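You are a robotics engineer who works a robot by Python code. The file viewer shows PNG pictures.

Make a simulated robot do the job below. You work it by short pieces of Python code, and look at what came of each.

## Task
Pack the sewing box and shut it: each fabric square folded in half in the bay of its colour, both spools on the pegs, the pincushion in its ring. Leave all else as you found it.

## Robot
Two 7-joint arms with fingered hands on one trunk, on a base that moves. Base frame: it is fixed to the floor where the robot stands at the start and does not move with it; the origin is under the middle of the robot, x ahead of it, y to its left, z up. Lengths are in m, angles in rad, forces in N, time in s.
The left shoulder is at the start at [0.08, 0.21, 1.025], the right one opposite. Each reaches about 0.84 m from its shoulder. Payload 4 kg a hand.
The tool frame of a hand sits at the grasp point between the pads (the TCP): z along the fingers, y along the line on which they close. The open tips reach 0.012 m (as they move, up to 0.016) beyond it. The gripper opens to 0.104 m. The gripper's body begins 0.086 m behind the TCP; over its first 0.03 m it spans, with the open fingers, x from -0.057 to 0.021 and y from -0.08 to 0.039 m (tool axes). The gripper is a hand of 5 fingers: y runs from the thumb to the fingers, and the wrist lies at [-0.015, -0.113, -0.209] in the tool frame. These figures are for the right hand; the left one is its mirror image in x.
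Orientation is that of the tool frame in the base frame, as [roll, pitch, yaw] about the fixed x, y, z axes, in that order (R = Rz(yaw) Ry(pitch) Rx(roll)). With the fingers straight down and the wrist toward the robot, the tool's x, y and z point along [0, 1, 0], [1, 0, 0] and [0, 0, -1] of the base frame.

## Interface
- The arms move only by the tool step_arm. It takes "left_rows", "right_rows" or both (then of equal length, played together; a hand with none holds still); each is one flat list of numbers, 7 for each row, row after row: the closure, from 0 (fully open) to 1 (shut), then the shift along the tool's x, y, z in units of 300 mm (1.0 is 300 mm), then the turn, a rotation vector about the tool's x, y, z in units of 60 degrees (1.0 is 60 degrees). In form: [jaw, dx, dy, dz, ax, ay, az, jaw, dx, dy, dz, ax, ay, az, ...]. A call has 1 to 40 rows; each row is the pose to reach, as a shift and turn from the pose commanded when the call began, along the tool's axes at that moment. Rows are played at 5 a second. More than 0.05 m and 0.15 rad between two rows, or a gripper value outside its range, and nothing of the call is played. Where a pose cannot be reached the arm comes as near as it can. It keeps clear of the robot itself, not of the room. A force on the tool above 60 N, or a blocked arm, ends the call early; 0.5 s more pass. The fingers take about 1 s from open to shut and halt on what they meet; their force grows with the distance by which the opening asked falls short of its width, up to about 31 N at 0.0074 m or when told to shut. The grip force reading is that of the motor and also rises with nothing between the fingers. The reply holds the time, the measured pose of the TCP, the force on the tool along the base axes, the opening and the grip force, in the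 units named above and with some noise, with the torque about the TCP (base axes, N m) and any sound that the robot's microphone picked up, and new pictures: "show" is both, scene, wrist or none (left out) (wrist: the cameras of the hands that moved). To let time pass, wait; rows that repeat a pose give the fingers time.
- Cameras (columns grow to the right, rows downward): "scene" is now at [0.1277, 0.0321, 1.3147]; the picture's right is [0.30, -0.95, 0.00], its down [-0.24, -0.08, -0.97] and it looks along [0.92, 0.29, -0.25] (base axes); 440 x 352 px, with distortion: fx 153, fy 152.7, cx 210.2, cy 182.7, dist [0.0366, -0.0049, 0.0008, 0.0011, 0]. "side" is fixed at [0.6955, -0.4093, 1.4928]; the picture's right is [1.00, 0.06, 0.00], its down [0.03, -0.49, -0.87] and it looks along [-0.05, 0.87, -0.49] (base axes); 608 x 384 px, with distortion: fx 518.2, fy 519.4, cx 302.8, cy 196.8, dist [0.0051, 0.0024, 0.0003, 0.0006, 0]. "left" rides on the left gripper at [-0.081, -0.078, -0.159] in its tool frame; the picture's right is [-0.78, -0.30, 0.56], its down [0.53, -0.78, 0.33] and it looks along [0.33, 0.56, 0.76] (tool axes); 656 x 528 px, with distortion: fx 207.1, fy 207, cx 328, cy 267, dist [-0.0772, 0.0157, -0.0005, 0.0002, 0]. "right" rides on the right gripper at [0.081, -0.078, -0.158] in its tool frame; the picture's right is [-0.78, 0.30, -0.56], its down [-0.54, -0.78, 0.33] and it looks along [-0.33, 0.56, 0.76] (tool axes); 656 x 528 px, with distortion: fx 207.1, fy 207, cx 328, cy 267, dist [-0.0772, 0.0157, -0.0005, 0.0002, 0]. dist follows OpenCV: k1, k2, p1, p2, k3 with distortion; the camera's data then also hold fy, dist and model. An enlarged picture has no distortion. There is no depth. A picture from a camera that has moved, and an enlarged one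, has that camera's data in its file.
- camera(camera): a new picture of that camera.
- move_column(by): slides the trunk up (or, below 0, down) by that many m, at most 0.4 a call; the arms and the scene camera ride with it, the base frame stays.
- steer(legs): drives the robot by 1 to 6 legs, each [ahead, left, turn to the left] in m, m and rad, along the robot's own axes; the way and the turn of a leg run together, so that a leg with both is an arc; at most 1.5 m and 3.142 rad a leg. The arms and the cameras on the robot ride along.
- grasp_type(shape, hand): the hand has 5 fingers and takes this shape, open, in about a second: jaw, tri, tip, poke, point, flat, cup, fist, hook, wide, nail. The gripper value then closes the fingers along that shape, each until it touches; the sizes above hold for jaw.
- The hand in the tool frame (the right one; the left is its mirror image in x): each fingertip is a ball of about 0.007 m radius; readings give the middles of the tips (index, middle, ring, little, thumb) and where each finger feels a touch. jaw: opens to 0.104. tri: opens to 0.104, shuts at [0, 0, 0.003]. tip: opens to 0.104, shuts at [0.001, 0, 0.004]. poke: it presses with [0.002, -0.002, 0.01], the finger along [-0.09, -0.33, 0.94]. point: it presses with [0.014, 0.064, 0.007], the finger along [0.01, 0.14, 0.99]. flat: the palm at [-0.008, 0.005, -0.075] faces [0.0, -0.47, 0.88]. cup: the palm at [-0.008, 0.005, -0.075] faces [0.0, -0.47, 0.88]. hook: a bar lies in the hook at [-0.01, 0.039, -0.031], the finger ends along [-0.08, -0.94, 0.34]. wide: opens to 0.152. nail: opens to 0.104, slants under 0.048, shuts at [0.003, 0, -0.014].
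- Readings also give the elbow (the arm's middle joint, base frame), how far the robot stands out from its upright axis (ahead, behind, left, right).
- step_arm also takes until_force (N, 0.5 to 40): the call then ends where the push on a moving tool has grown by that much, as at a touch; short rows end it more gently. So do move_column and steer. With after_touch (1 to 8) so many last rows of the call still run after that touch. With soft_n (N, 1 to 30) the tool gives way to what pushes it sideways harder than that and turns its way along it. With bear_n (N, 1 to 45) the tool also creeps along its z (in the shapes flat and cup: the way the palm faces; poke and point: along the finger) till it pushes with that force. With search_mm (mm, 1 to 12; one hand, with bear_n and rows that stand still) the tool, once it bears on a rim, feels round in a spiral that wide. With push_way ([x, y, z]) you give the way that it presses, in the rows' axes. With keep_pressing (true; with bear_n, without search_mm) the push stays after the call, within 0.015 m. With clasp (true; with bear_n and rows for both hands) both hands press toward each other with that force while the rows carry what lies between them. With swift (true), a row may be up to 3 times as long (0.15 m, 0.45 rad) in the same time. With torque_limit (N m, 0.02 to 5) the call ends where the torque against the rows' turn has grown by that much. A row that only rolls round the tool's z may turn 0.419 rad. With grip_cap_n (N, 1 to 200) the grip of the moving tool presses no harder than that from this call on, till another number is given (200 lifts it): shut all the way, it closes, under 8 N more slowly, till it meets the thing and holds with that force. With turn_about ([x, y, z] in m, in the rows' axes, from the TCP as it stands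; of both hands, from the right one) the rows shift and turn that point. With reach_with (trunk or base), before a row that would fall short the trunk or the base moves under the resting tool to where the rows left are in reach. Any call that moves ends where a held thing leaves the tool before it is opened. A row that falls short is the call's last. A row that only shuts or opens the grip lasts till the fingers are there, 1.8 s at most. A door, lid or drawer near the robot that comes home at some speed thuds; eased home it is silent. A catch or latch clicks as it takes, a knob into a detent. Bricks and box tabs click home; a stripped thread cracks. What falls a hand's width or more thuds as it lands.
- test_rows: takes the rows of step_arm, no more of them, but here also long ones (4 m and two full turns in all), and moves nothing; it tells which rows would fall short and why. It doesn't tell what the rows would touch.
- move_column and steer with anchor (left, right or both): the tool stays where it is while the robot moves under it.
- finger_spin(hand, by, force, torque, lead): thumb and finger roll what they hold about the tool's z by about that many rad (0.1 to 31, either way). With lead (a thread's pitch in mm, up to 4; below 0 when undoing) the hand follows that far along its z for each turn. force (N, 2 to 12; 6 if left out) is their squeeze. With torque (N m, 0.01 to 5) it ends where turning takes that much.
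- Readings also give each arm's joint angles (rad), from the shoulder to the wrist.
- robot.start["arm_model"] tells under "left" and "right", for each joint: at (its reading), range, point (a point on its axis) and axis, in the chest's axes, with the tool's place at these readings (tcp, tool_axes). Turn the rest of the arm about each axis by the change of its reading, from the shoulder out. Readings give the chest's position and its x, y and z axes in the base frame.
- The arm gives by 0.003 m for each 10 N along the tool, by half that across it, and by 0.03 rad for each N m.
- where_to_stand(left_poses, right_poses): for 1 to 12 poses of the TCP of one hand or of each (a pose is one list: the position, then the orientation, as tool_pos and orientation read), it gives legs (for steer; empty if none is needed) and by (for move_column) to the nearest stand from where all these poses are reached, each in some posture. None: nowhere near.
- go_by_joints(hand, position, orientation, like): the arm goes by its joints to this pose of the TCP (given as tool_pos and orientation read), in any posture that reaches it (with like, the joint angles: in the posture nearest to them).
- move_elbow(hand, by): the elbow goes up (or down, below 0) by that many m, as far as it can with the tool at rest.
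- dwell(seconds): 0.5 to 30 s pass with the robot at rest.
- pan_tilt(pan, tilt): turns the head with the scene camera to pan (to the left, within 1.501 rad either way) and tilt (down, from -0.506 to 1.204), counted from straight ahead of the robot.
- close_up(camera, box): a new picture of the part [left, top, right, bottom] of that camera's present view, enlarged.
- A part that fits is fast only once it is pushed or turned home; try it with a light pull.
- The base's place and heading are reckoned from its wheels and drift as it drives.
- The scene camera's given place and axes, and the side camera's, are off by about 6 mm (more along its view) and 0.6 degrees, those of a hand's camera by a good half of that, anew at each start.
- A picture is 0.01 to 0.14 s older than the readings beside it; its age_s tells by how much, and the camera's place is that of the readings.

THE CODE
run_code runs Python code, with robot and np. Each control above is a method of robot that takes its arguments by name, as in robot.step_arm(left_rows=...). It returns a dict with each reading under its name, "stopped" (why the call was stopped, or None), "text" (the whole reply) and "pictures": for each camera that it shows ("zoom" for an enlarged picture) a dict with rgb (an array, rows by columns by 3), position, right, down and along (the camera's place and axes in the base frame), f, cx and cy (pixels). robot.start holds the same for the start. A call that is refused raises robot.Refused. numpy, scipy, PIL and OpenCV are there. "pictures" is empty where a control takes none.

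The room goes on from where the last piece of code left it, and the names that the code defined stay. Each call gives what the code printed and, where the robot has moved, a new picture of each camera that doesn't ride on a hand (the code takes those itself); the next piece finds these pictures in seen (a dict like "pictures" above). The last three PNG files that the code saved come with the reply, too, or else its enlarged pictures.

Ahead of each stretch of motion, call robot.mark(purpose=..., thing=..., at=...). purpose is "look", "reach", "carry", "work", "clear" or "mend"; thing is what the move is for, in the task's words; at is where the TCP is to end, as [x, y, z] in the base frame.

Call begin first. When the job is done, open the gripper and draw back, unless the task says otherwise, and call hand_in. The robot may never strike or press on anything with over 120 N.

Request:
begin()

```text
The code runs in /workdir/runs/start0.
time: 0.0
left_tool_pos: [0.3445, 0.4666, 1.1033]
left_orientation: [-3.139, 0.001, 1.569]
left_force: [0.5, 0.4, -0.4]
left_moment: [0.0, 0.02, 0.0]
left_opening: 0.1036
left_gripper_force: 0.2
left_shape: jaw
left_fingertips: [[-0.0059, 0.058, 0.0026], [0.0106, 0.0589, 0.0035], [0.0276, 0.0603, -0.0004], [0.0435, 0.0573, -0.0196], [-0.0004, -0.0588, 0.0015]]
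left_joint angles: [1.511, 1.709, -0.487, 1.454, 1.597, -2.012, 0.035]
left_elbow: [0.0866, 0.513, 1.0501]
right_tool_pos: [0.5865, 0.0064, 1.0802]
right_orientation: [-3.14, 0.003, 1.57]
right_force: [-1.2, -0.2, -0.8]
right_moment: [0.02, -0.03, 0.0]
right_opening: 0.1036
right_gripper_force: 0.1
right_shape: jaw
right_fingertips: [[0.0063, 0.0587, 0.003], [-0.0113, 0.0588, 0.004], [-0.0285, 0.0591, 0.0006], [-0.0432, 0.0568, -0.0183], [0.0, -0.0587, 0.002]]
right_joint angles: [-0.288, 1.667, -0.347, 0.962, 0.141, -2.0, 0.466]
right_elbow: [0.3705, -0.1308, 1.0352]
trunk travel left (down, up): [-0.4, 0.44]
robot x, y, heading: [0.0, 0.0014, -0.002]
stands out: [0.664, 0.27, 0.559, 0.288]
chest position: [0.0031, 0.0018, 1.0248]
chest axes: [[1.0, 0.0, -0.0024], [0.0, 1.0, -0.0017], [0.0024, 0.0017, 1.0]]
head pan, tilt: [0.307, 0.255]
at 0 s; pictures: scene, side
```

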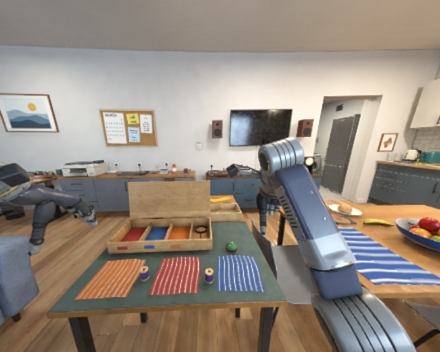

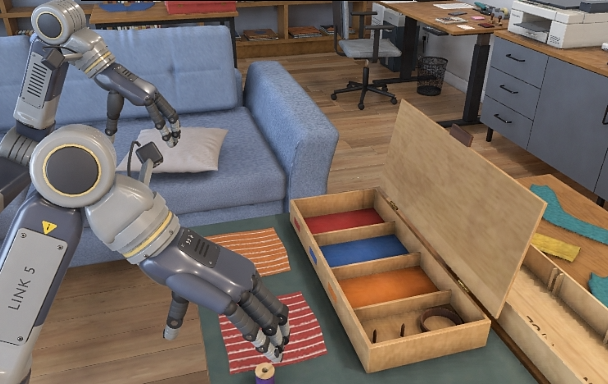

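```python
import numpy as np, cv2
from PIL import Image
print(robot.start.keys())
for k,v in robot.start['pictures'].items():
    print(k,{a:(b if a!='rgb' else b.shape) for a,b in v.items()})
print(robot.start['arm_model'])
r=robot.close_up(camera='scene',box=[60,170,290,310])
print(r['text'])
z=r['pictures']['zoom']; print({a:(b if a!='rgb' else b.shape) for a,b in z.items()})
Image.fromarray(z['rgb']).save('a.png')
r=robot.close_up(camera='side',box=[190,90,570,384])
z2=r['pictures']['zoom']
Image.fromarray(z2['rgb']).save('b.png')
```

```text
dict_keys(['stopped', 'text', 'time', 'left_tool_pos', 'left_orientation', 'left_force', 'left_moment', 'left_opening', 'left_gripper_force', 'left_shape', 'left_fingertips', 'left_joint angles', 'left_elbow', 'right_tool_pos', 'right_orientation', 'right_force', 'right_moment', 'right_opening', 'right_gripper_force', 'right_shape', 'right_fingertips', 'right_joint angles', 'right_elbow', 'trunk travel left (down, up)', 'robot x, y, heading', 'stands out', 'chest position', 'chest axes', 'head pan, tilt', 'pictures', 'arm_model'])
scene {'position': array([0.1277, 0.0321, 1.3147]), 'right': array([ 3.016e-01, -9.534e-01,  9.000e-04]), 'down': array([-0.242 , -0.0774, -0.9672]), 'along': array([ 0.9222,  0.2915, -0.2541]), 'f': 153.0, 'cx': 210.2, 'cy': 182.7, 'fy': 152.7, 'dist': array([ 0.0366, -0.0049,  0.0008,  0.0011,  0.    ]), 'model': 'radial', 'age_s': 0.048, 'rgb': (352, 440, 3)}
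right {'position': array([0.5093, 0.0886, 1.2399]), 'right': array([ 0.2974, -0.7748,  0.5579]), 'down': array([-0.777 , -0.5359, -0.3301]), 'along': array([ 0.5547, -0.3353, -0.7615]), 'f': 207.1, 'cx': 328.0, 'cy': 267.0, 'fy': 207.0, 'dist': array([-0.0772,  0.0157, -0.0005,  0.0002,  0.    ]), 'model': 'radial', 'age_s': 0.032, 'rgb': (528, 656, 3)}
left {'position': array([0.2651, 0.3864, 1.2593]), 'right': array([-0.297 , -0.7765, -0.5557]), 'down': array([-0.7776,  0.5345, -0.3312]), 'along': array([ 0.5542,  0.3338, -0.7626]), 'f': 207.1, 'cx': 328.0, 'cy': 267.0, 'fy': 207.0, 'dist': array([-0.0772,  0.0157, -0.0005,  0.0002,  0.    ]), 'model': 'radial', 'age_s': 0.029, 'rgb': (528, 656, 3)}
side {'position': array([ 0.6955, -0.4093,  1.4928]), 'right': array([0.9981, 0.0619, 0.    ]), 'down': array([ 0.0306, -0.4937, -0.8691]), 'along': array([-0.0538,  0.8674, -0.4947]), 'f': 518.2, 'cx': 302.8, 'cy': 196.8, 'fy': 519.4, 'dist': array([0.0051, 0.0024, 0.0003, 0.0006, 0.    ]), 'model': 'radial', 'age_s': 0.09, 'rgb': (384, 608, 3)}
{'left': {'at': [1.51163, 1.70815, -0.48695, 1.45316, 1.59698, -2.01254, 0.03473], 'range': [[-1.8675, 1.8675], [-1.15192, 2.16421], [-2.56563, 2.56563], [0.03491, 2.56563], [-2.86234, 2.86234], [-2.00713, 2.00713], [-3.00197, 3.00197]], 'point': [[0.0774, 0.2081, 0.0706], [0.0775, 0.2083, 0.0006], [0.0828, 0.2972, 0.0131], [0.0859, 0.5078, 0.0247], [0.1301, 0.4847, 0.1091], [0.2243, 0.478, 0.29], [0.2666, 0.4781, 0.2342]], 'axis': [[-0.0024, -0.0017, 1.0], [0.9982, -0.0592, 0.0023], [-0.0583, -0.9886, -0.1387], [0.8871, 0.0124, -0.4614], [-0.4616, 0.0328, -0.8865], [-0.0274, -0.9994, -0.0227], [-0.6043, -0.0015, 0.7968]], 'slides': [False, False, False, False, False, False, False], 'tcp': [0.3384, 0.4634, 0.0811], 'tool_axes': [[-0.0003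, 1.0, 0.0017], [1.0, 0.0003, 0.0031], [0.0031, 0.0017, -1.0]]}, 'right': {'at': [-0.28798, 1.66644, -0.34715, 0.96185, 0.1419, -2.00085, 0.46618], 'range': [[-1.8675, 1.8675], [-1.15192, 2.16421], [-2.56563, 2.56563], [0.03491, 2.56563], [-2.86234, 2.86234], [-2.00713, 2.00713], [-3.00197, 3.00197]], 'point': [[0.0774, -0.2119, 0.0699], [0.0775, -0.2117, -0.0001], [0.1634, -0.1863, 0.0088], [0.3675, -0.133, 0.0107], [0.3876, -0.0951, 0.0989], [0.468, -0.0121, 0.267], [0.5103, -0.0119, 0.2112]], 'axis': [[0.0024, 0.0017, -1.0], [0.284, -0.9588, -0.001], [0.9542, 0.2826, 0.0982], [0.2351, -0.9114, 0.3376], [0.3942, 0.4069, 0.824], [0.3585, -0.8937, 0.2699], [0.6049, 0.0022, -0.7963]], 'slides': [False, False, False, False, False, False, False], 'tcp': [0.5822, 0.0035, 0.0582], 'tool_axes': [[-0.0006, 1.0, 0.0023], [1.0, 0.0006, 0.0038], [0.0038, 0.0023, -1.0]]}}
1.95 times; it has an f, cx and cy of its own
{'position': array([0.1277, 0.0321, 1.3147]), 'right': array([ 3.016e-01, -9.534e-01,  9.000e-04]), 'down': array([-0.242 , -0.0774, -0.9672]), 'along': array([ 0.9222,  0.2915, -0.2541]), 'f': 298.8, 'cx': 285.8, 'cy': 66.1, 'age_s': 0.048, 'rgb': (351, 440, 3)}
at 0 s; pictures: a.png, b.png
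```

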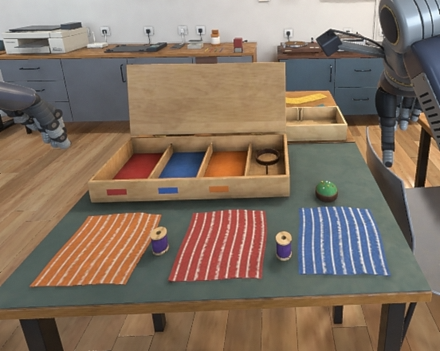

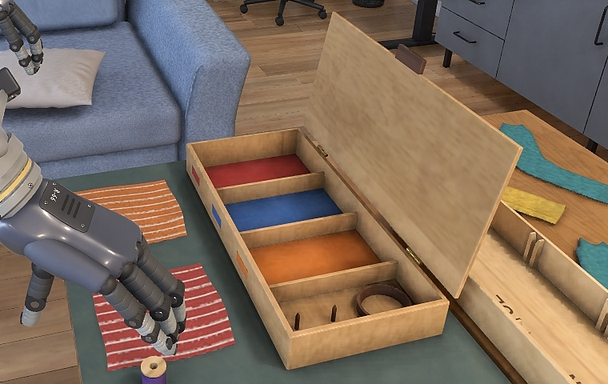

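```python
def zoom(cam,box,name=None,scale=2):
    r=robot.close_up(camera=cam,box=box); z=r['pictures']['zoom']
    if name:
        im=Image.fromarray(z['rgb']); im=im.resize((im.width*scale,im.height*scale),Image.LANCZOS); im.save(name)
    return z
def shot(cam,name=None,scale=1):
    r=robot.camera(camera=cam); z=r['pictures'][cam]
    if name:
        im=Image.fromarray(z['rgb']); im=im.resize((im.width*scale,im.height*scale),Image.LANCZOS); im.save(name)
    return z
R0=shot('right','r.png',2)
L0=shot('left','l.png',2)
S0=shot('side','s.png',2)
```

```text
at 0 s; pictures: r.png, l.png, s.png
```

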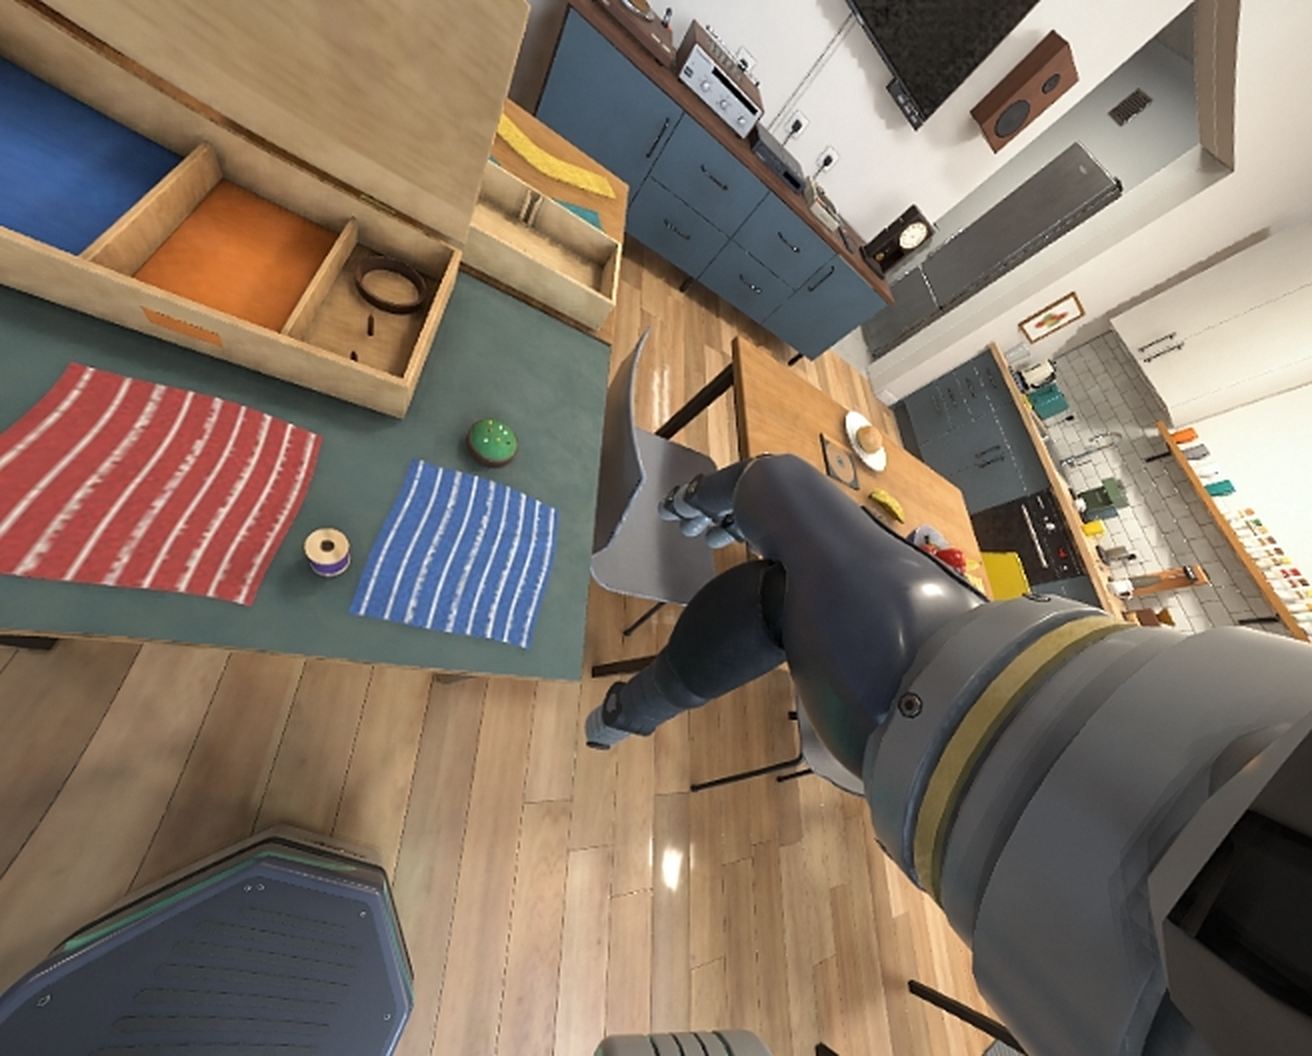

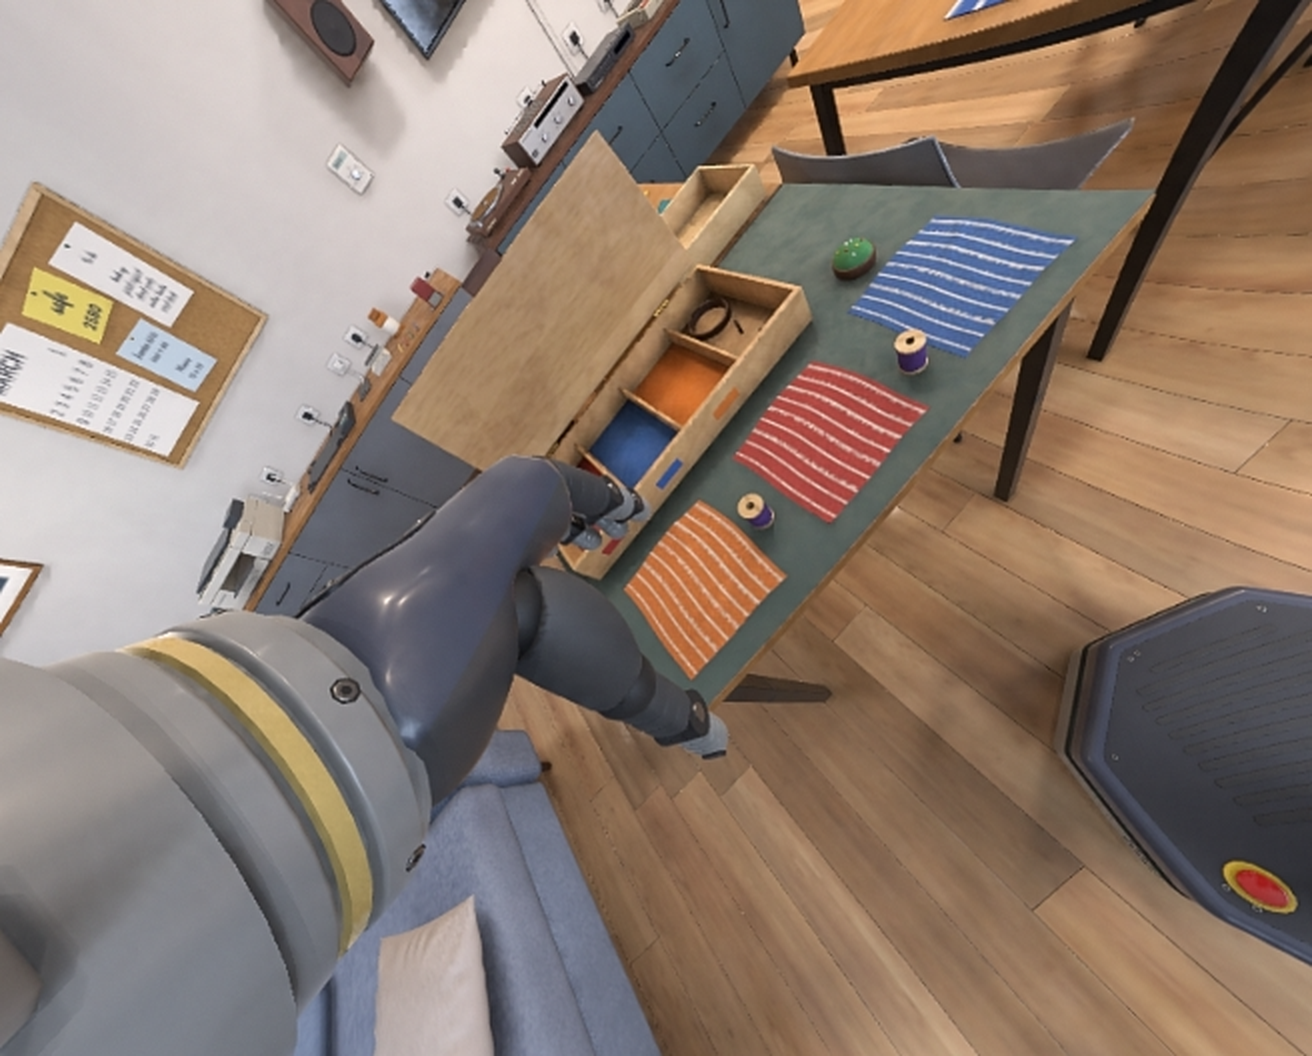

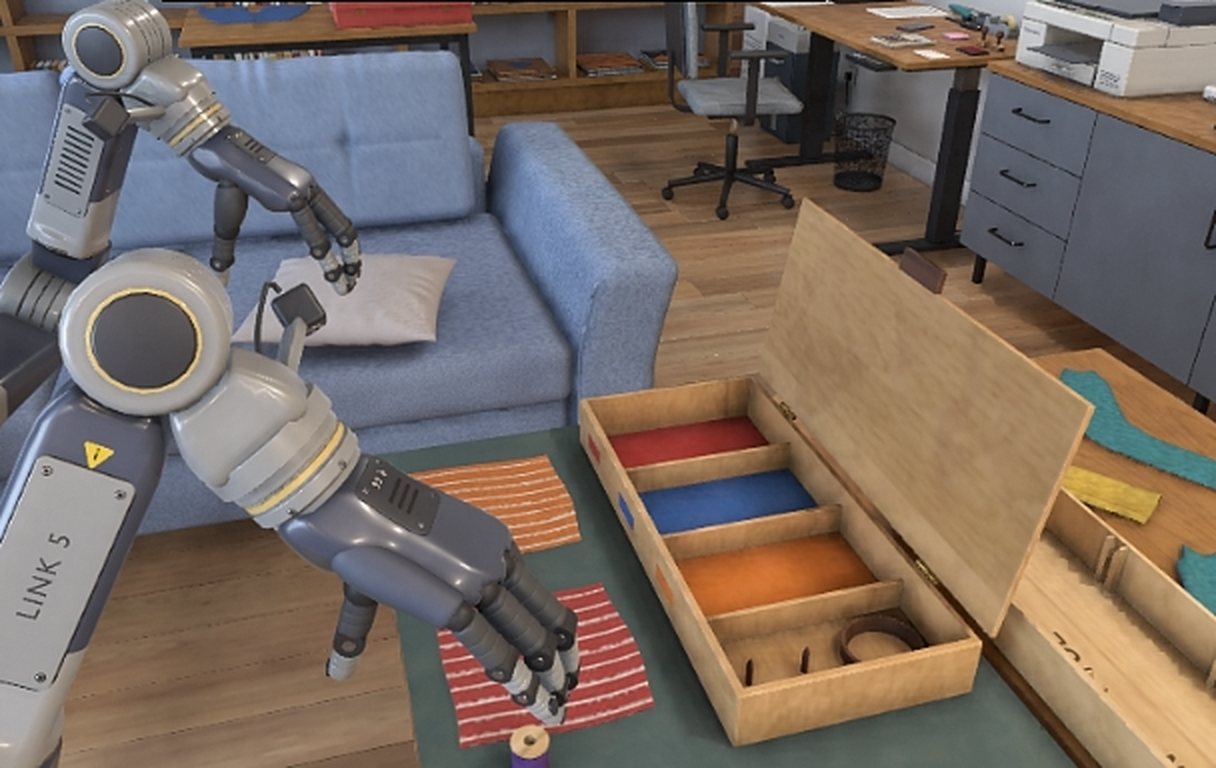

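```python
def Kof(p): 
    return np.array([[p['f'],0,p['cx']],[0,p.get('fy',p['f']),p['cy']],[0,0,1.]])
def Dof(p):
    d=p.get('dist',None)
    return np.zeros(5) if d is None else np.array(d,float)
def Rof(p): return np.array([p['right'],p['down'],p['along']],float)
def ray(p,uv):
    x=cv2.undistortPointsIter(np.array([[uv]],float),Kof(p),Dof(p),None,None,(3,100,1e-9))[0,0]
    d=Rof(p).T@np.array([x[0],x[1],1]); return np.array(p['position'],float),d/np.linalg.norm(d)
def proj(p,X):
    X=np.atleast_2d(np.array(X,float)); Xc=(X-np.array(p['position']))@Rof(p).T
    uv,_=cv2.projectPoints(Xc,np.zeros(3),np.zeros(3),Kof(p),Dof(p)); return uv[:,0,:]
def onz(p,uv,z):
    o,d=ray(p,uv); return o+d*(z-o[2])/d[2]
def tri(obs):
    A=np.zeros((3,3));b=np.zeros(3);rs=[]
    for p,uv in obs:
        o,d=ray(p,uv);M=np.eye(3)-np.outer(d,d);A+=M;b+=M@o;rs.append((o,M))
    X=np.linalg.solve(A,b)
    return X,[round(float(np.linalg.norm(M@(X-o)))*1000,1) for o,M in rs]
np.set_printoptions(precision=4,suppress=True,linewidth=150)
h=lambda u,v:((u+0.5)/2-0.5,(v+0.5)/2-0.5)
pts={
'box FR bottom':[(R0,h(402,417)),(L0,h(811,321)),(S0,h(735,745))],
'box FR top':[(R0,h(408,382)),(L0,h(800,286)),(S0,h(738,694))],
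'box BR top':[(R0,h(461,250)),(L0,h(697,266)),(S0,h(982,641))],
'box FL top':[(L0,h(570,568)),(S0,h(581,401))],
'lid TR':[(R0,h(529,3)),(L0,h(597,131)),(S0,h(1092,405))],
'lid TL':[(L0,h(393,417)),(S0,h(805,199))],
'red BR':[(R0,h(322,435)),(L0,h(813,362)),(S0,h(654,707))],
'red BL':[(R0,h(72,363)),(L0,h(736,457)),(S0,h(603,585))],
'red FR':[(R0,h(251,605)),(L0,h(928,407)),(S0,h(460,747))],
'blue BL':[(R0,h(413,460)),(L0,h(850,313))],
'blue BR':[(R0,h(559,509)),(L0,h(933,217))],
'blue FR':[(R0,h(528,648)),(L0,h(1075,238))],
'blue FL':[(R0,h(351,612)),(L0,h(968,357))],
'or BL':[(L0,h(624,588)),(S0,h(547,456))],
'or BR':[(L0,h(700,501)),(S0,h(581,541))],
'spoolR top':[(R0,h(327,546)),(L0,h(911,341)),(S0,h(530,741))],
'pin':[(R0,h(493,440)),(L0,h(853,256))],
'table FR':[(R0,h(581,681)),(L0,h(1154,190))],
'ring':[(R0,h(391,282)),(L0,h(709,318)),(S0,h(882,637))],
'peg2 top':[(R0,h(371,316)),(L0,h(736,321)),(S0,h(806,648))],
'peg1 top':[(R0,h(354,352)),(S0,h(750,660))],
}
for k,o in pts.items(): print(k,*tri(o))
```

```text
box FR bottom [0.7733 0.2336 0.7804] [4.6, 4.7, 5.2]
box FR top [0.772  0.2312 0.8455] [4.3, 4.2, 6.0]
box BR top [0.9917 0.3109 0.841 ] [4.4, 5.0, 3.2]
box FL top [0.5971 0.7103 0.8486] [5.2, 5.2]
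lid TR [1.0391 0.3267 1.0758] [4.3, 3.1, 2.0]
lid TL [0.8603 0.8054 1.0782] [0.3, 0.3]
red BR [0.7025 0.2722 0.7824] [4.4, 3.9, 6.2]
red BL [0.6434 0.4338 0.7836] [3.3, 1.8, 3.5]
red FR [0.5375 0.214  0.7834] [4.6, 5.4, 7.8]
blue BL [0.7415 0.1932 0.7776] [1.4, 1.4]
blue BR [0.7931 0.0272 0.7786] [2.6, 2.6]
blue FR [ 0.6195 -0.0172  0.7829] [1.7, 1.7]
blue FL [0.5729 0.1462 0.7759] [0.5, 0.5]
or BL [0.5566 0.6702 0.7889] [3.1, 3.1]
or BR [0.6127 0.5093 0.7834] [3.3, 3.3]
spoolR top [0.6013 0.1894 0.8227] [3.8, 3.9, 6.1]
pin [0.8118 0.1384 0.7963] [2.0, 2.0]
table FR [ 0.6143 -0.0901  0.7798] [1.9, 1.9]
ring [0.9126 0.3474 0.8023] [5.2, 2.7, 3.0]
peg2 top [0.8391 0.3191 0.8158] [3.9, 3.9, 3.8]
peg1 top [0.7827 0.2918 0.8241] [1.6, 1.6]
at 0 s; pictures: none, as the robot has not moved
```

```python
zr=zoom('right',[0,160,190,320],'a.png',2)
zs=zoom('side',[340,270,500,380],'b.png',2)
zt=zoom('side',[390,85,560,220],'c.png',2)
```

```text
at 0 s; pictures: a.png, b.png, c.png
```

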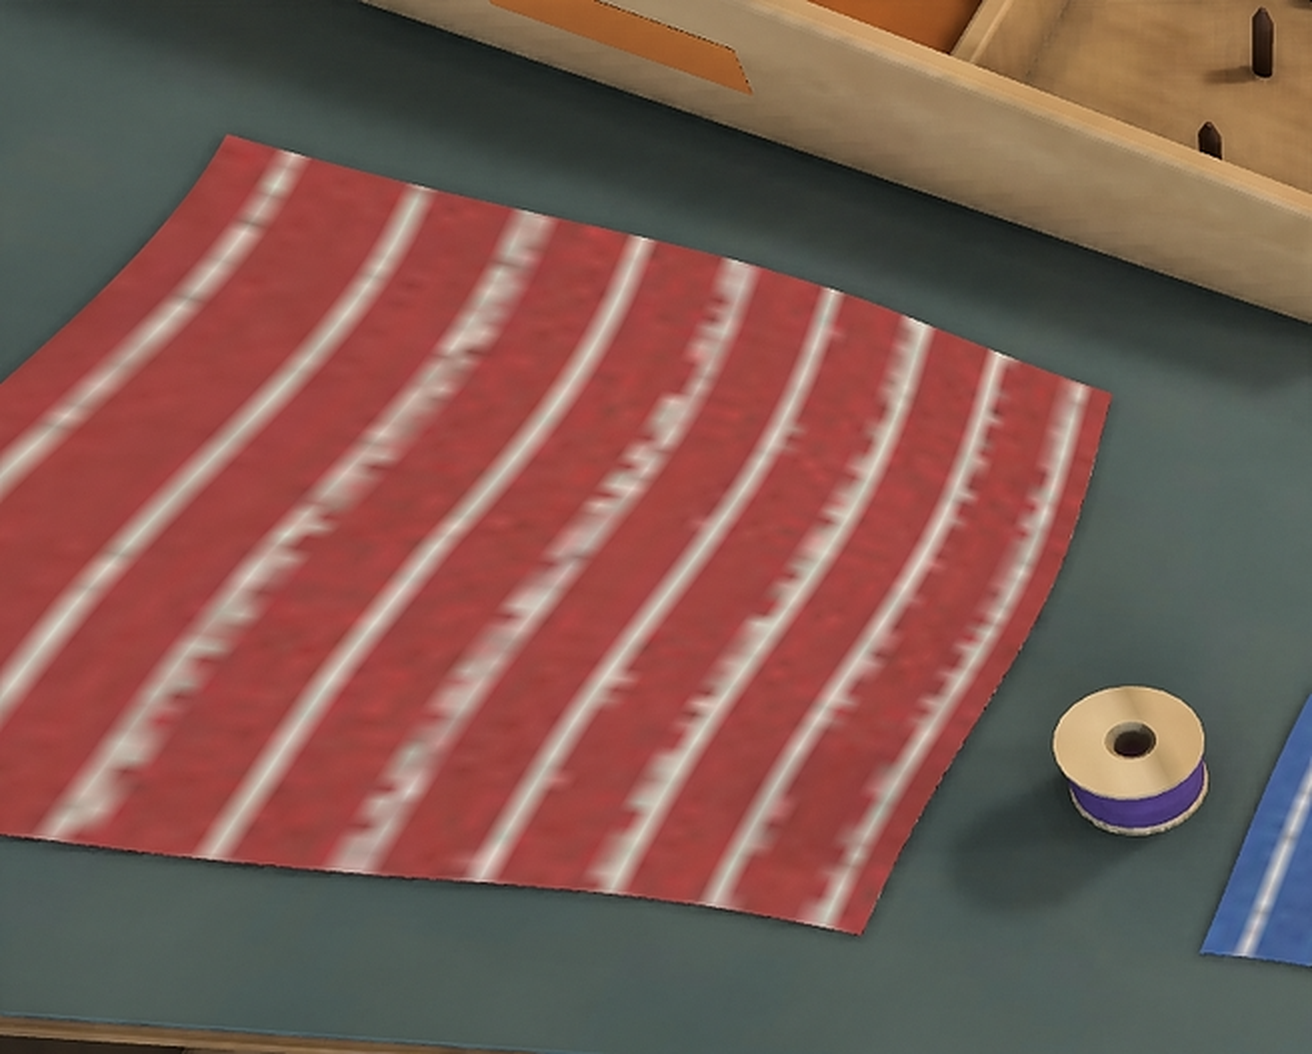

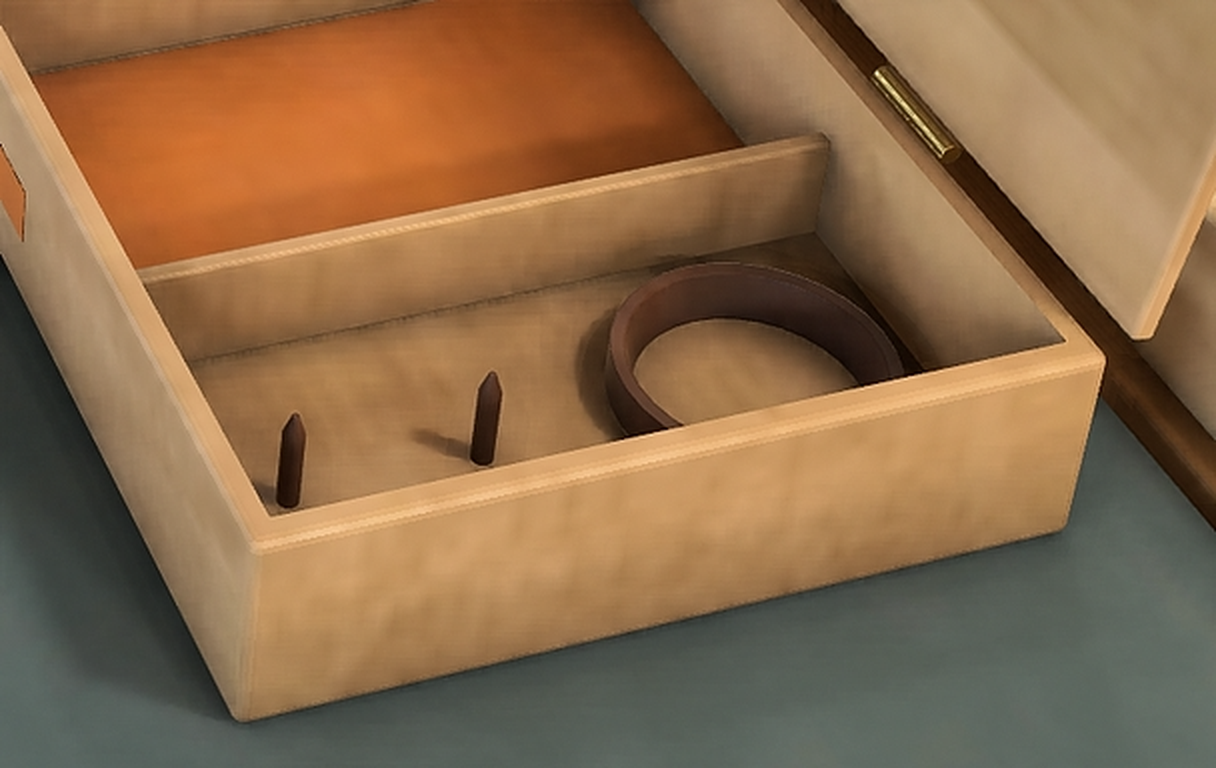

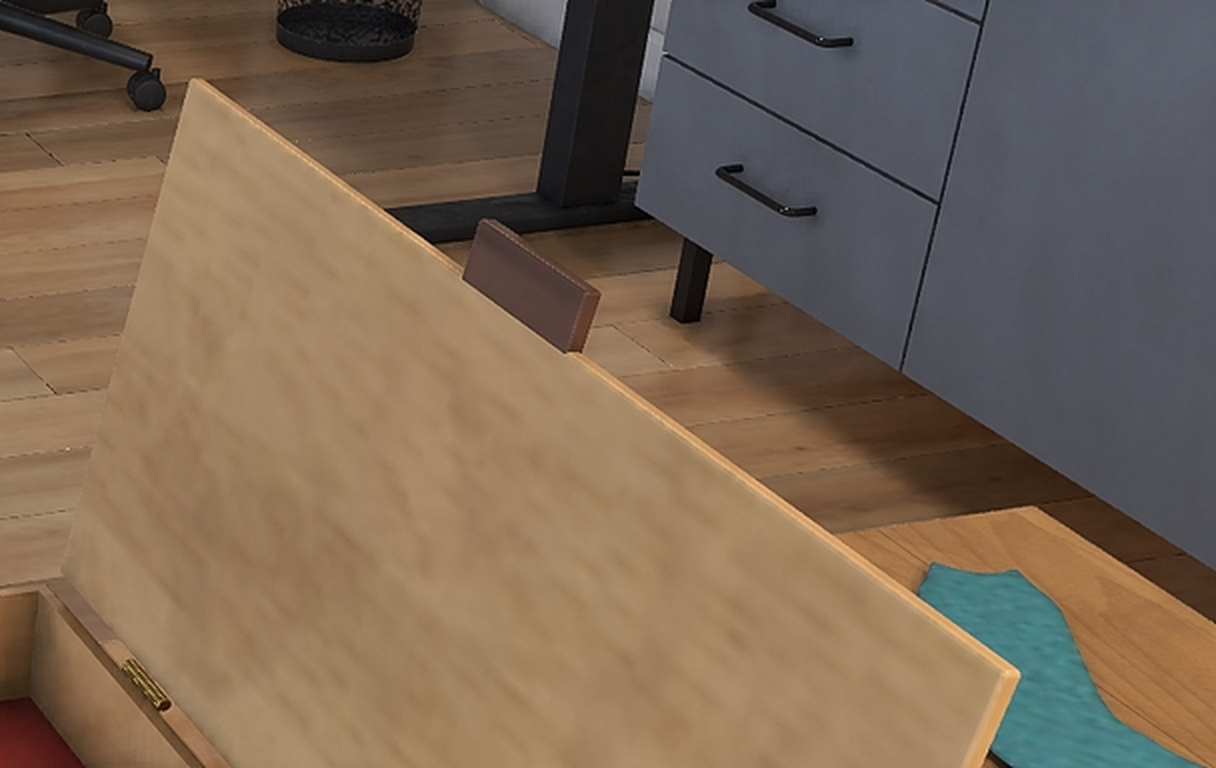

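```python
TH=np.radians(20.0)
U=np.array([np.cos(TH),np.sin(TH),0]);V=np.array([-np.sin(TH),np.cos(TH),0]);Z=np.array([0,0,1.])
def uv(X): X=np.array(X); return np.array([X@U,X@V,X[2]])
print('legs',uv(onz(L0,h(828,693),0)),uv(onz(L0,h(1003,497),0)))
for p in [(1085,645),(1066,752),(1240,588),(1190,890)]:
    print('baseL',[onz(L0,h(*p),z) for z in (0.15,0.25,0.3)])
for p in [(268,838),(382,862),(412,1000),(60,945)]:
    print('baseR',[onz(R0,h(*p),z) for z in (0.15,0.25,0.3)])
from scipy.spatial.transform import Rotation as Ro
from scipy.optimize import least_squares
AM=robot.start['arm_model']
def fk(hand,q):
    m=AM[hand];R=np.eye(3);t=np.zeros(3);P=[]
    for i in range(7):
        a=np.array(m['axis'][i]);a/=np.linalg.norm(a);p=np.array(m['point'][i])
        P.append(R@p+t)
        Ri=Ro.from_rotvec(a*(q[i]-m['at'][i])).as_matrix()
        t=R@(p-Ri@p)+t;R=R@Ri
    return R@np.array(m['tcp'])+t,R@np.array(m['tool_axes']).T,np.array(P)
def ik(hand,p,R,q0,w=0.002):
    rg=np.array(AM[hand]['range']);q0=np.clip(q0,rg[:,0]+1e-3,rg[:,1]-1e-3)
    def f(q):
        a,B,_=fk(hand,q);return np.r_[a-p,0.2*Ro.from_matrix(B@R.T).as_rotvec(),w*(q-q0)]
    s=least_squares(f,q0,bounds=(rg[:,0],rg[:,1]));return s.x,np.linalg.norm(s.fun[:6])
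Rd=np.array([[0,1,0],[1,0,0],[0,0,-1.]]).T
def Rx(a):return Ro.from_euler('x',a,degrees=True).as_matrix()
def Ry(a):return Ro.from_euler('y',a,degrees=True).as_matrix()
def Rz(a):return Ro.from_euler('z',a,degrees=True).as_matrix()
tests=[('right','blueR',[.67,-.23,.79],Rd),('right','blueL',[.67,-.08,.79],Rx(-25)@Rd),('right','bluefront',[.6,-.12,.79],Rd),
('right','bluebay',[.86,.27,.80],Rd),('right','bluebayhi',[1.0,.27,1.0],Rd),('right','ring',[.977,.015,.82],Rd),('right','peg',[.835,.015,.86],Rd),
('right','redR',[.67,.02,.79],Rd),('left','redL',[.67,.18,.79],Rd),('left','orL',[.67,.44,.79],Rd),('left','orbay',[1.0,.145,1.0],Rd),('left','redbay',[1.0,.4,1.0],Rd),('left','redbay',[.85,.4,.8],Rd),
('left','lid',[1.095,.21,1.09],Ry(-30)@Rd),('left','lid',[.79,.21,.85],Ry(-50)@Rd)]
for su,sv,sz in [(0.28,0.12,1.15),(0.32,0.12,1.2)]:
    print(su,sv,sz)
    for hd,n,p,R in tests:
        q,e=ik(hd,np.array(p)-[su,sv,sz],R,np.array(AM[hd]['at']) if hd=='right' else np.array([0.3,1.6,-0.4,1.2,0.3,-1.8,0.4]))
        print(' ',hd,n,q.round(2),round(e,4))
```

```text
legs [0.592  0.4501 0.    ] [ 0.595  -0.2456  0.    ]
baseL [array([0.263 , 0.1017, 0.15  ]), array([0.2632, 0.1274, 0.25  ]), array([0.2633, 0.1402, 0.3   ])]
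baseL [array([0.115 , 0.2469, 0.15  ]), array([0.1285, 0.2595, 0.25  ]), array([0.1353, 0.2658, 0.3   ])]
baseL [array([ 0.2521, -0.1414,  0.15  ]), array([ 0.2532, -0.0938,  0.25  ]), array([ 0.2538, -0.07  ,  0.3   ])]
baseL [array([-0.0941,  0.2312,  0.15  ]), array([-0.0617,  0.2451,  0.25  ]), array([-0.0455,  0.2521,  0.3   ])]
baseR [array([0.2534, 0.1092, 0.15  ]), array([0.2769, 0.1073, 0.25  ]), array([0.2886, 0.1064, 0.3   ])]
baseR [array([ 0.2665, -0.0919,  0.15  ]), array([ 0.2888, -0.0754,  0.25  ]), array([ 0.2999, -0.0671,  0.3   ])]
baseR [array([ 0.0813, -0.2635,  0.15  ]), array([ 0.1205, -0.2312,  0.25  ]), array([ 0.1402, -0.215 ,  0.3   ])]
baseR [array([0.1006, 0.2516, 0.15  ]), array([0.1381, 0.2366, 0.25  ]), array([0.1569, 0.2291, 0.3   ])]
0.28 0.12 1.15
  right blueR [ 0.37  0.04  0.29  1.99  0.37 -1.5  -0.59] 0.0001
  right blueL [ 0.89  0.99 -2.04  2.07  0.12 -1.72  1.17] 0.0001
  right bluefront [ 0.05 -0.44  0.2   2.32  0.22 -1.26 -0.21] 0.0001
  right bluebay [-0.52  0.96 -0.55  0.78 -0.07 -1.26  0.96] 0.0
  right bluebayhi [-0.57  1.63 -0.43  0.03  0.05 -1.05  0.67] 0.0244
  right ring [-0.02  0.93 -0.38  0.86  0.1  -1.14  0.33] 0.0
  right peg [ 0.04  0.58 -0.39  1.62 -0.   -1.55  0.36] 0.0
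  right redR [-0.22 -0.07 -0.22  2.09 -0.28 -1.42  0.39] 0.0001
  left redL [ 0.05 -0.01 -0.64  2.03 -0.34 -1.47  0.53] 0.0001
  left orL [ 0.62 -0.02 -0.05  2.04  0.33 -1.46 -0.51] 0.0001
  left orbay [-0.15  1.4  -0.52  0.63  0.28 -1.36  0.45] 0.0
  left redbay [ 0.31  1.31 -0.4   0.78  0.43 -1.39  0.  ] 0.0
  left redbay [ 0.59  0.52 -0.52  1.49  0.29 -1.3  -0.03] 0.0
  left lid [-0.    1.38 -0.56  0.71  0.14 -0.9   0.46] 0.0
  left lid [ 0.94 -0.49 -0.98  1.81 -0.28 -0.02 -0.12] 0.0002
0.32 0.12 1.2
  right blueR [ 0.35 -0.16  0.37  1.97  0.47 -1.32 -0.7 ] 0.0001
  right blueL [ 0.84  1.03 -2.32  2.04  0.06 -1.68  1.46] 0.0001
  right bluefront [-0.03 -0.7   0.23  2.25  0.26 -0.92 -0.19] 0.0001
  right bluebay [-0.53  0.82 -0.59  0.87 -0.13 -1.24  1.05] 0.0
  right bluebayhi [-0.61  1.57 -0.45  0.04  0.04 -1.09  0.72] 0.0003
  right ring [ 0.01  0.74 -0.4   1.02  0.05 -1.11  0.37] 0.0
  right peg [ 0.01  0.36 -0.35  1.72 -0.1  -1.45  0.34] 0.0001
  right redR [-0.34 -0.29 -0.16  2.06 -0.35 -1.21  0.51] 0.0001
  left redL [-0.1  -0.24 -0.5   2.01 -0.46 -1.25  0.58] 0.0001
  left orL [ 0.57 -0.22  0.09  2.02  0.41 -1.28 -0.66] 0.0001
  left orbay [-0.08  1.19 -0.59  0.94  0.25 -1.43  0.54] 0.0
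  left redbay [ 0.4   1.1  -0.45  1.07  0.42 -1.43  0.04] 0.0
  left redbay [ 0.6   0.31 -0.44  1.56  0.23 -1.2  -0.15] 0.0001
  left lid [ 0.08  1.17 -0.61  1.01  0.08 -0.98  0.54] 0.0
  left lid [ 0.62  0.95 -2.44  1.74 -0.8  -1.63  2.12] 0.0001
at 0 s; pictures: none, as the robot has not moved
```

```python
g=0.32*U+0.15*V
d=g[:2]-np.array([0,0.0014]);th=TH+0.002
c,s=np.cos(th/2-0.002),np.sin(th/2-0.002);k=np.sin(th/2)/(th/2)
leg=[float((c*d[0]+s*d[1])/k),float((-s*d[0]+c*d[1])/k),float(th)]
print(leg)
robot.mark(purpose='reach',thing='fabric squares and sewing box',at=[float(x) for x in g+0.586*U+1.08*Z])
r=robot.steer(legs=[leg]);print(r['text'])
```

```text
[0.29013372303270124, 0.20324069154485122, 0.3510658503988659]
time: 2.6
left_tool_pos: [0.4094, 0.8036, 1.1019]
left_orientation: [-3.137, 0.004, 1.914]
left_force: [-0.4, 0.6, 0.5]
left_moment: [0.02, 0.0, -0.03]
left_opening: 0.1036
left_gripper_force: 0.0
left_shape: jaw
left_fingertips: [[-0.0059, 0.058, 0.0026], [0.0106, 0.0589, 0.0035], [0.0276, 0.0603, -0.0004], [0.0435, 0.0573, -0.0196], [-0.0004, -0.0588, 0.0015]]
left_joint angles: [1.511, 1.707, -0.489, 1.45, 1.597, -2.012, 0.033]
left_elbow: [0.1522, 0.753, 1.0476]
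right_tool_pos: [0.7926, 0.4523, 1.0791]
right_orientation: [-3.138, 0.003, 1.915]
right_force: [-0.5, -0.3, -0.7]
right_moment: [0.01, -0.03, -0.01]
right_opening: 0.1036
right_gripper_force: 0.1
right_shape: jaw
right_fingertips: [[0.0063, 0.0587, 0.003], [-0.0113, 0.0588, 0.004], [-0.0285, 0.0591, 0.0006], [-0.0432, 0.0568, -0.0183], [0.0, -0.0587, 0.002]]
right_joint angles: [-0.29, 1.667, -0.347, 0.958, 0.141, -2.0, 0.466]
right_elbow: [0.6357, 0.2468, 1.0325]
trunk travel left (down, up): [-0.4, 0.44]
robot x, y, heading: [0.2409, 0.2482, 0.344]
stands out: [0.664, 0.27, 0.559, 0.288]
chest position: [0.2436, 0.2506, 1.0251]
chest axes: [[0.9419, 0.3359, -0.0029], [-0.3359, 0.9419, -0.0023], [0.002, 0.0031, 1.0]]
head pan, tilt: [0.307, 0.255]
at 3 s; pictures: scene, side
```

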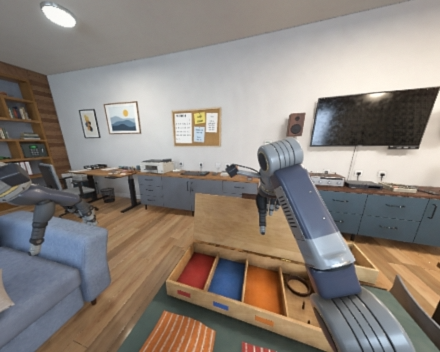

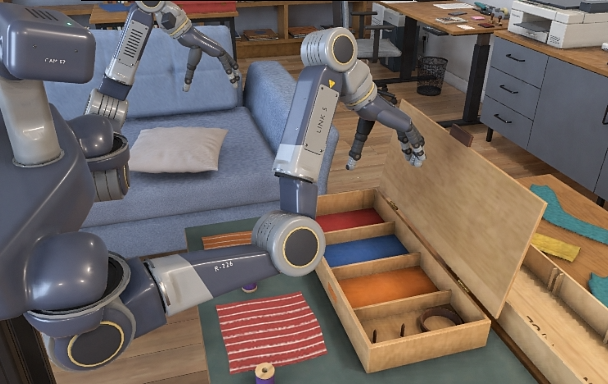

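```python
R1=shot('right');L1=shot('left')
robot.mark(purpose='reach',thing='fabric squares and sewing box',at=[0.79,0.45,1.2])
r=robot.move_column(by=0.12)
robot.mark(purpose='look',thing='fabric squares and sewing box',at=[0.79,0.45,1.2])
r=robot.pan_tilt(pan=0.0,tilt=0.95);print(r['text'])
last=r
C2=shot('scene','s.png',3);R2=shot('right','r.png',2);L2=shot('left','l.png',2)
```

```text
time: 6.1
left_tool_pos: [0.4094, 0.8023, 1.2218]
left_orientation: [-3.137, 0.004, 1.914]
left_force: [0.3, 0.3, 0.1]
left_moment: [0.01, 0.01, -0.01]
left_opening: 0.1036
left_gripper_force: 0.0
left_shape: jaw
left_fingertips: [[-0.0059, 0.058, 0.0026], [0.0106, 0.0589, 0.0035], [0.0276, 0.0603, -0.0004], [0.0435, 0.0573, -0.0196], [-0.0004, -0.0588, 0.0015]]
left_joint angles: [1.51, 1.703, -0.485, 1.454, 1.593, -2.014, 0.033]
left_elbow: [0.1545, 0.7554, 1.1678]
right_tool_pos: [0.7922, 0.4507, 1.1991]
right_orientation: [-3.14, 0.001, 1.915]
right_force: [-0.1, -1.0, -0.3]
right_moment: [-0.01, 0.03, 0.02]
right_opening: 0.1036
right_gripper_force: 0.0
right_shape: jaw
right_fingertips: [[0.0063, 0.0587, 0.003], [-0.0113, 0.0588, 0.004], [-0.0285, 0.0591, 0.0006], [-0.0432, 0.0568, -0.0183], [0.0, -0.0587, 0.002]]
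right_joint angles: [-0.288, 1.663, -0.347, 0.963, 0.141, -2.002, 0.466]
right_elbow: [0.6347, 0.2467, 1.1545]
trunk travel left (down, up): [-0.52, 0.32]
robot x, y, heading: [0.241, 0.2483, 0.344]
stands out: [0.664, 0.27, 0.559, 0.288]
chest position: [0.243, 0.249, 1.1455]
chest axes: [[0.9419, 0.3358, -0.0024], [-0.3358, 0.9419, -0.0017], [0.0017, 0.0024, 1.0]]
head pan, tilt: [-0.002, 0.948]
at 6 s; pictures: scene, side, s.png, r.png, l.png
```

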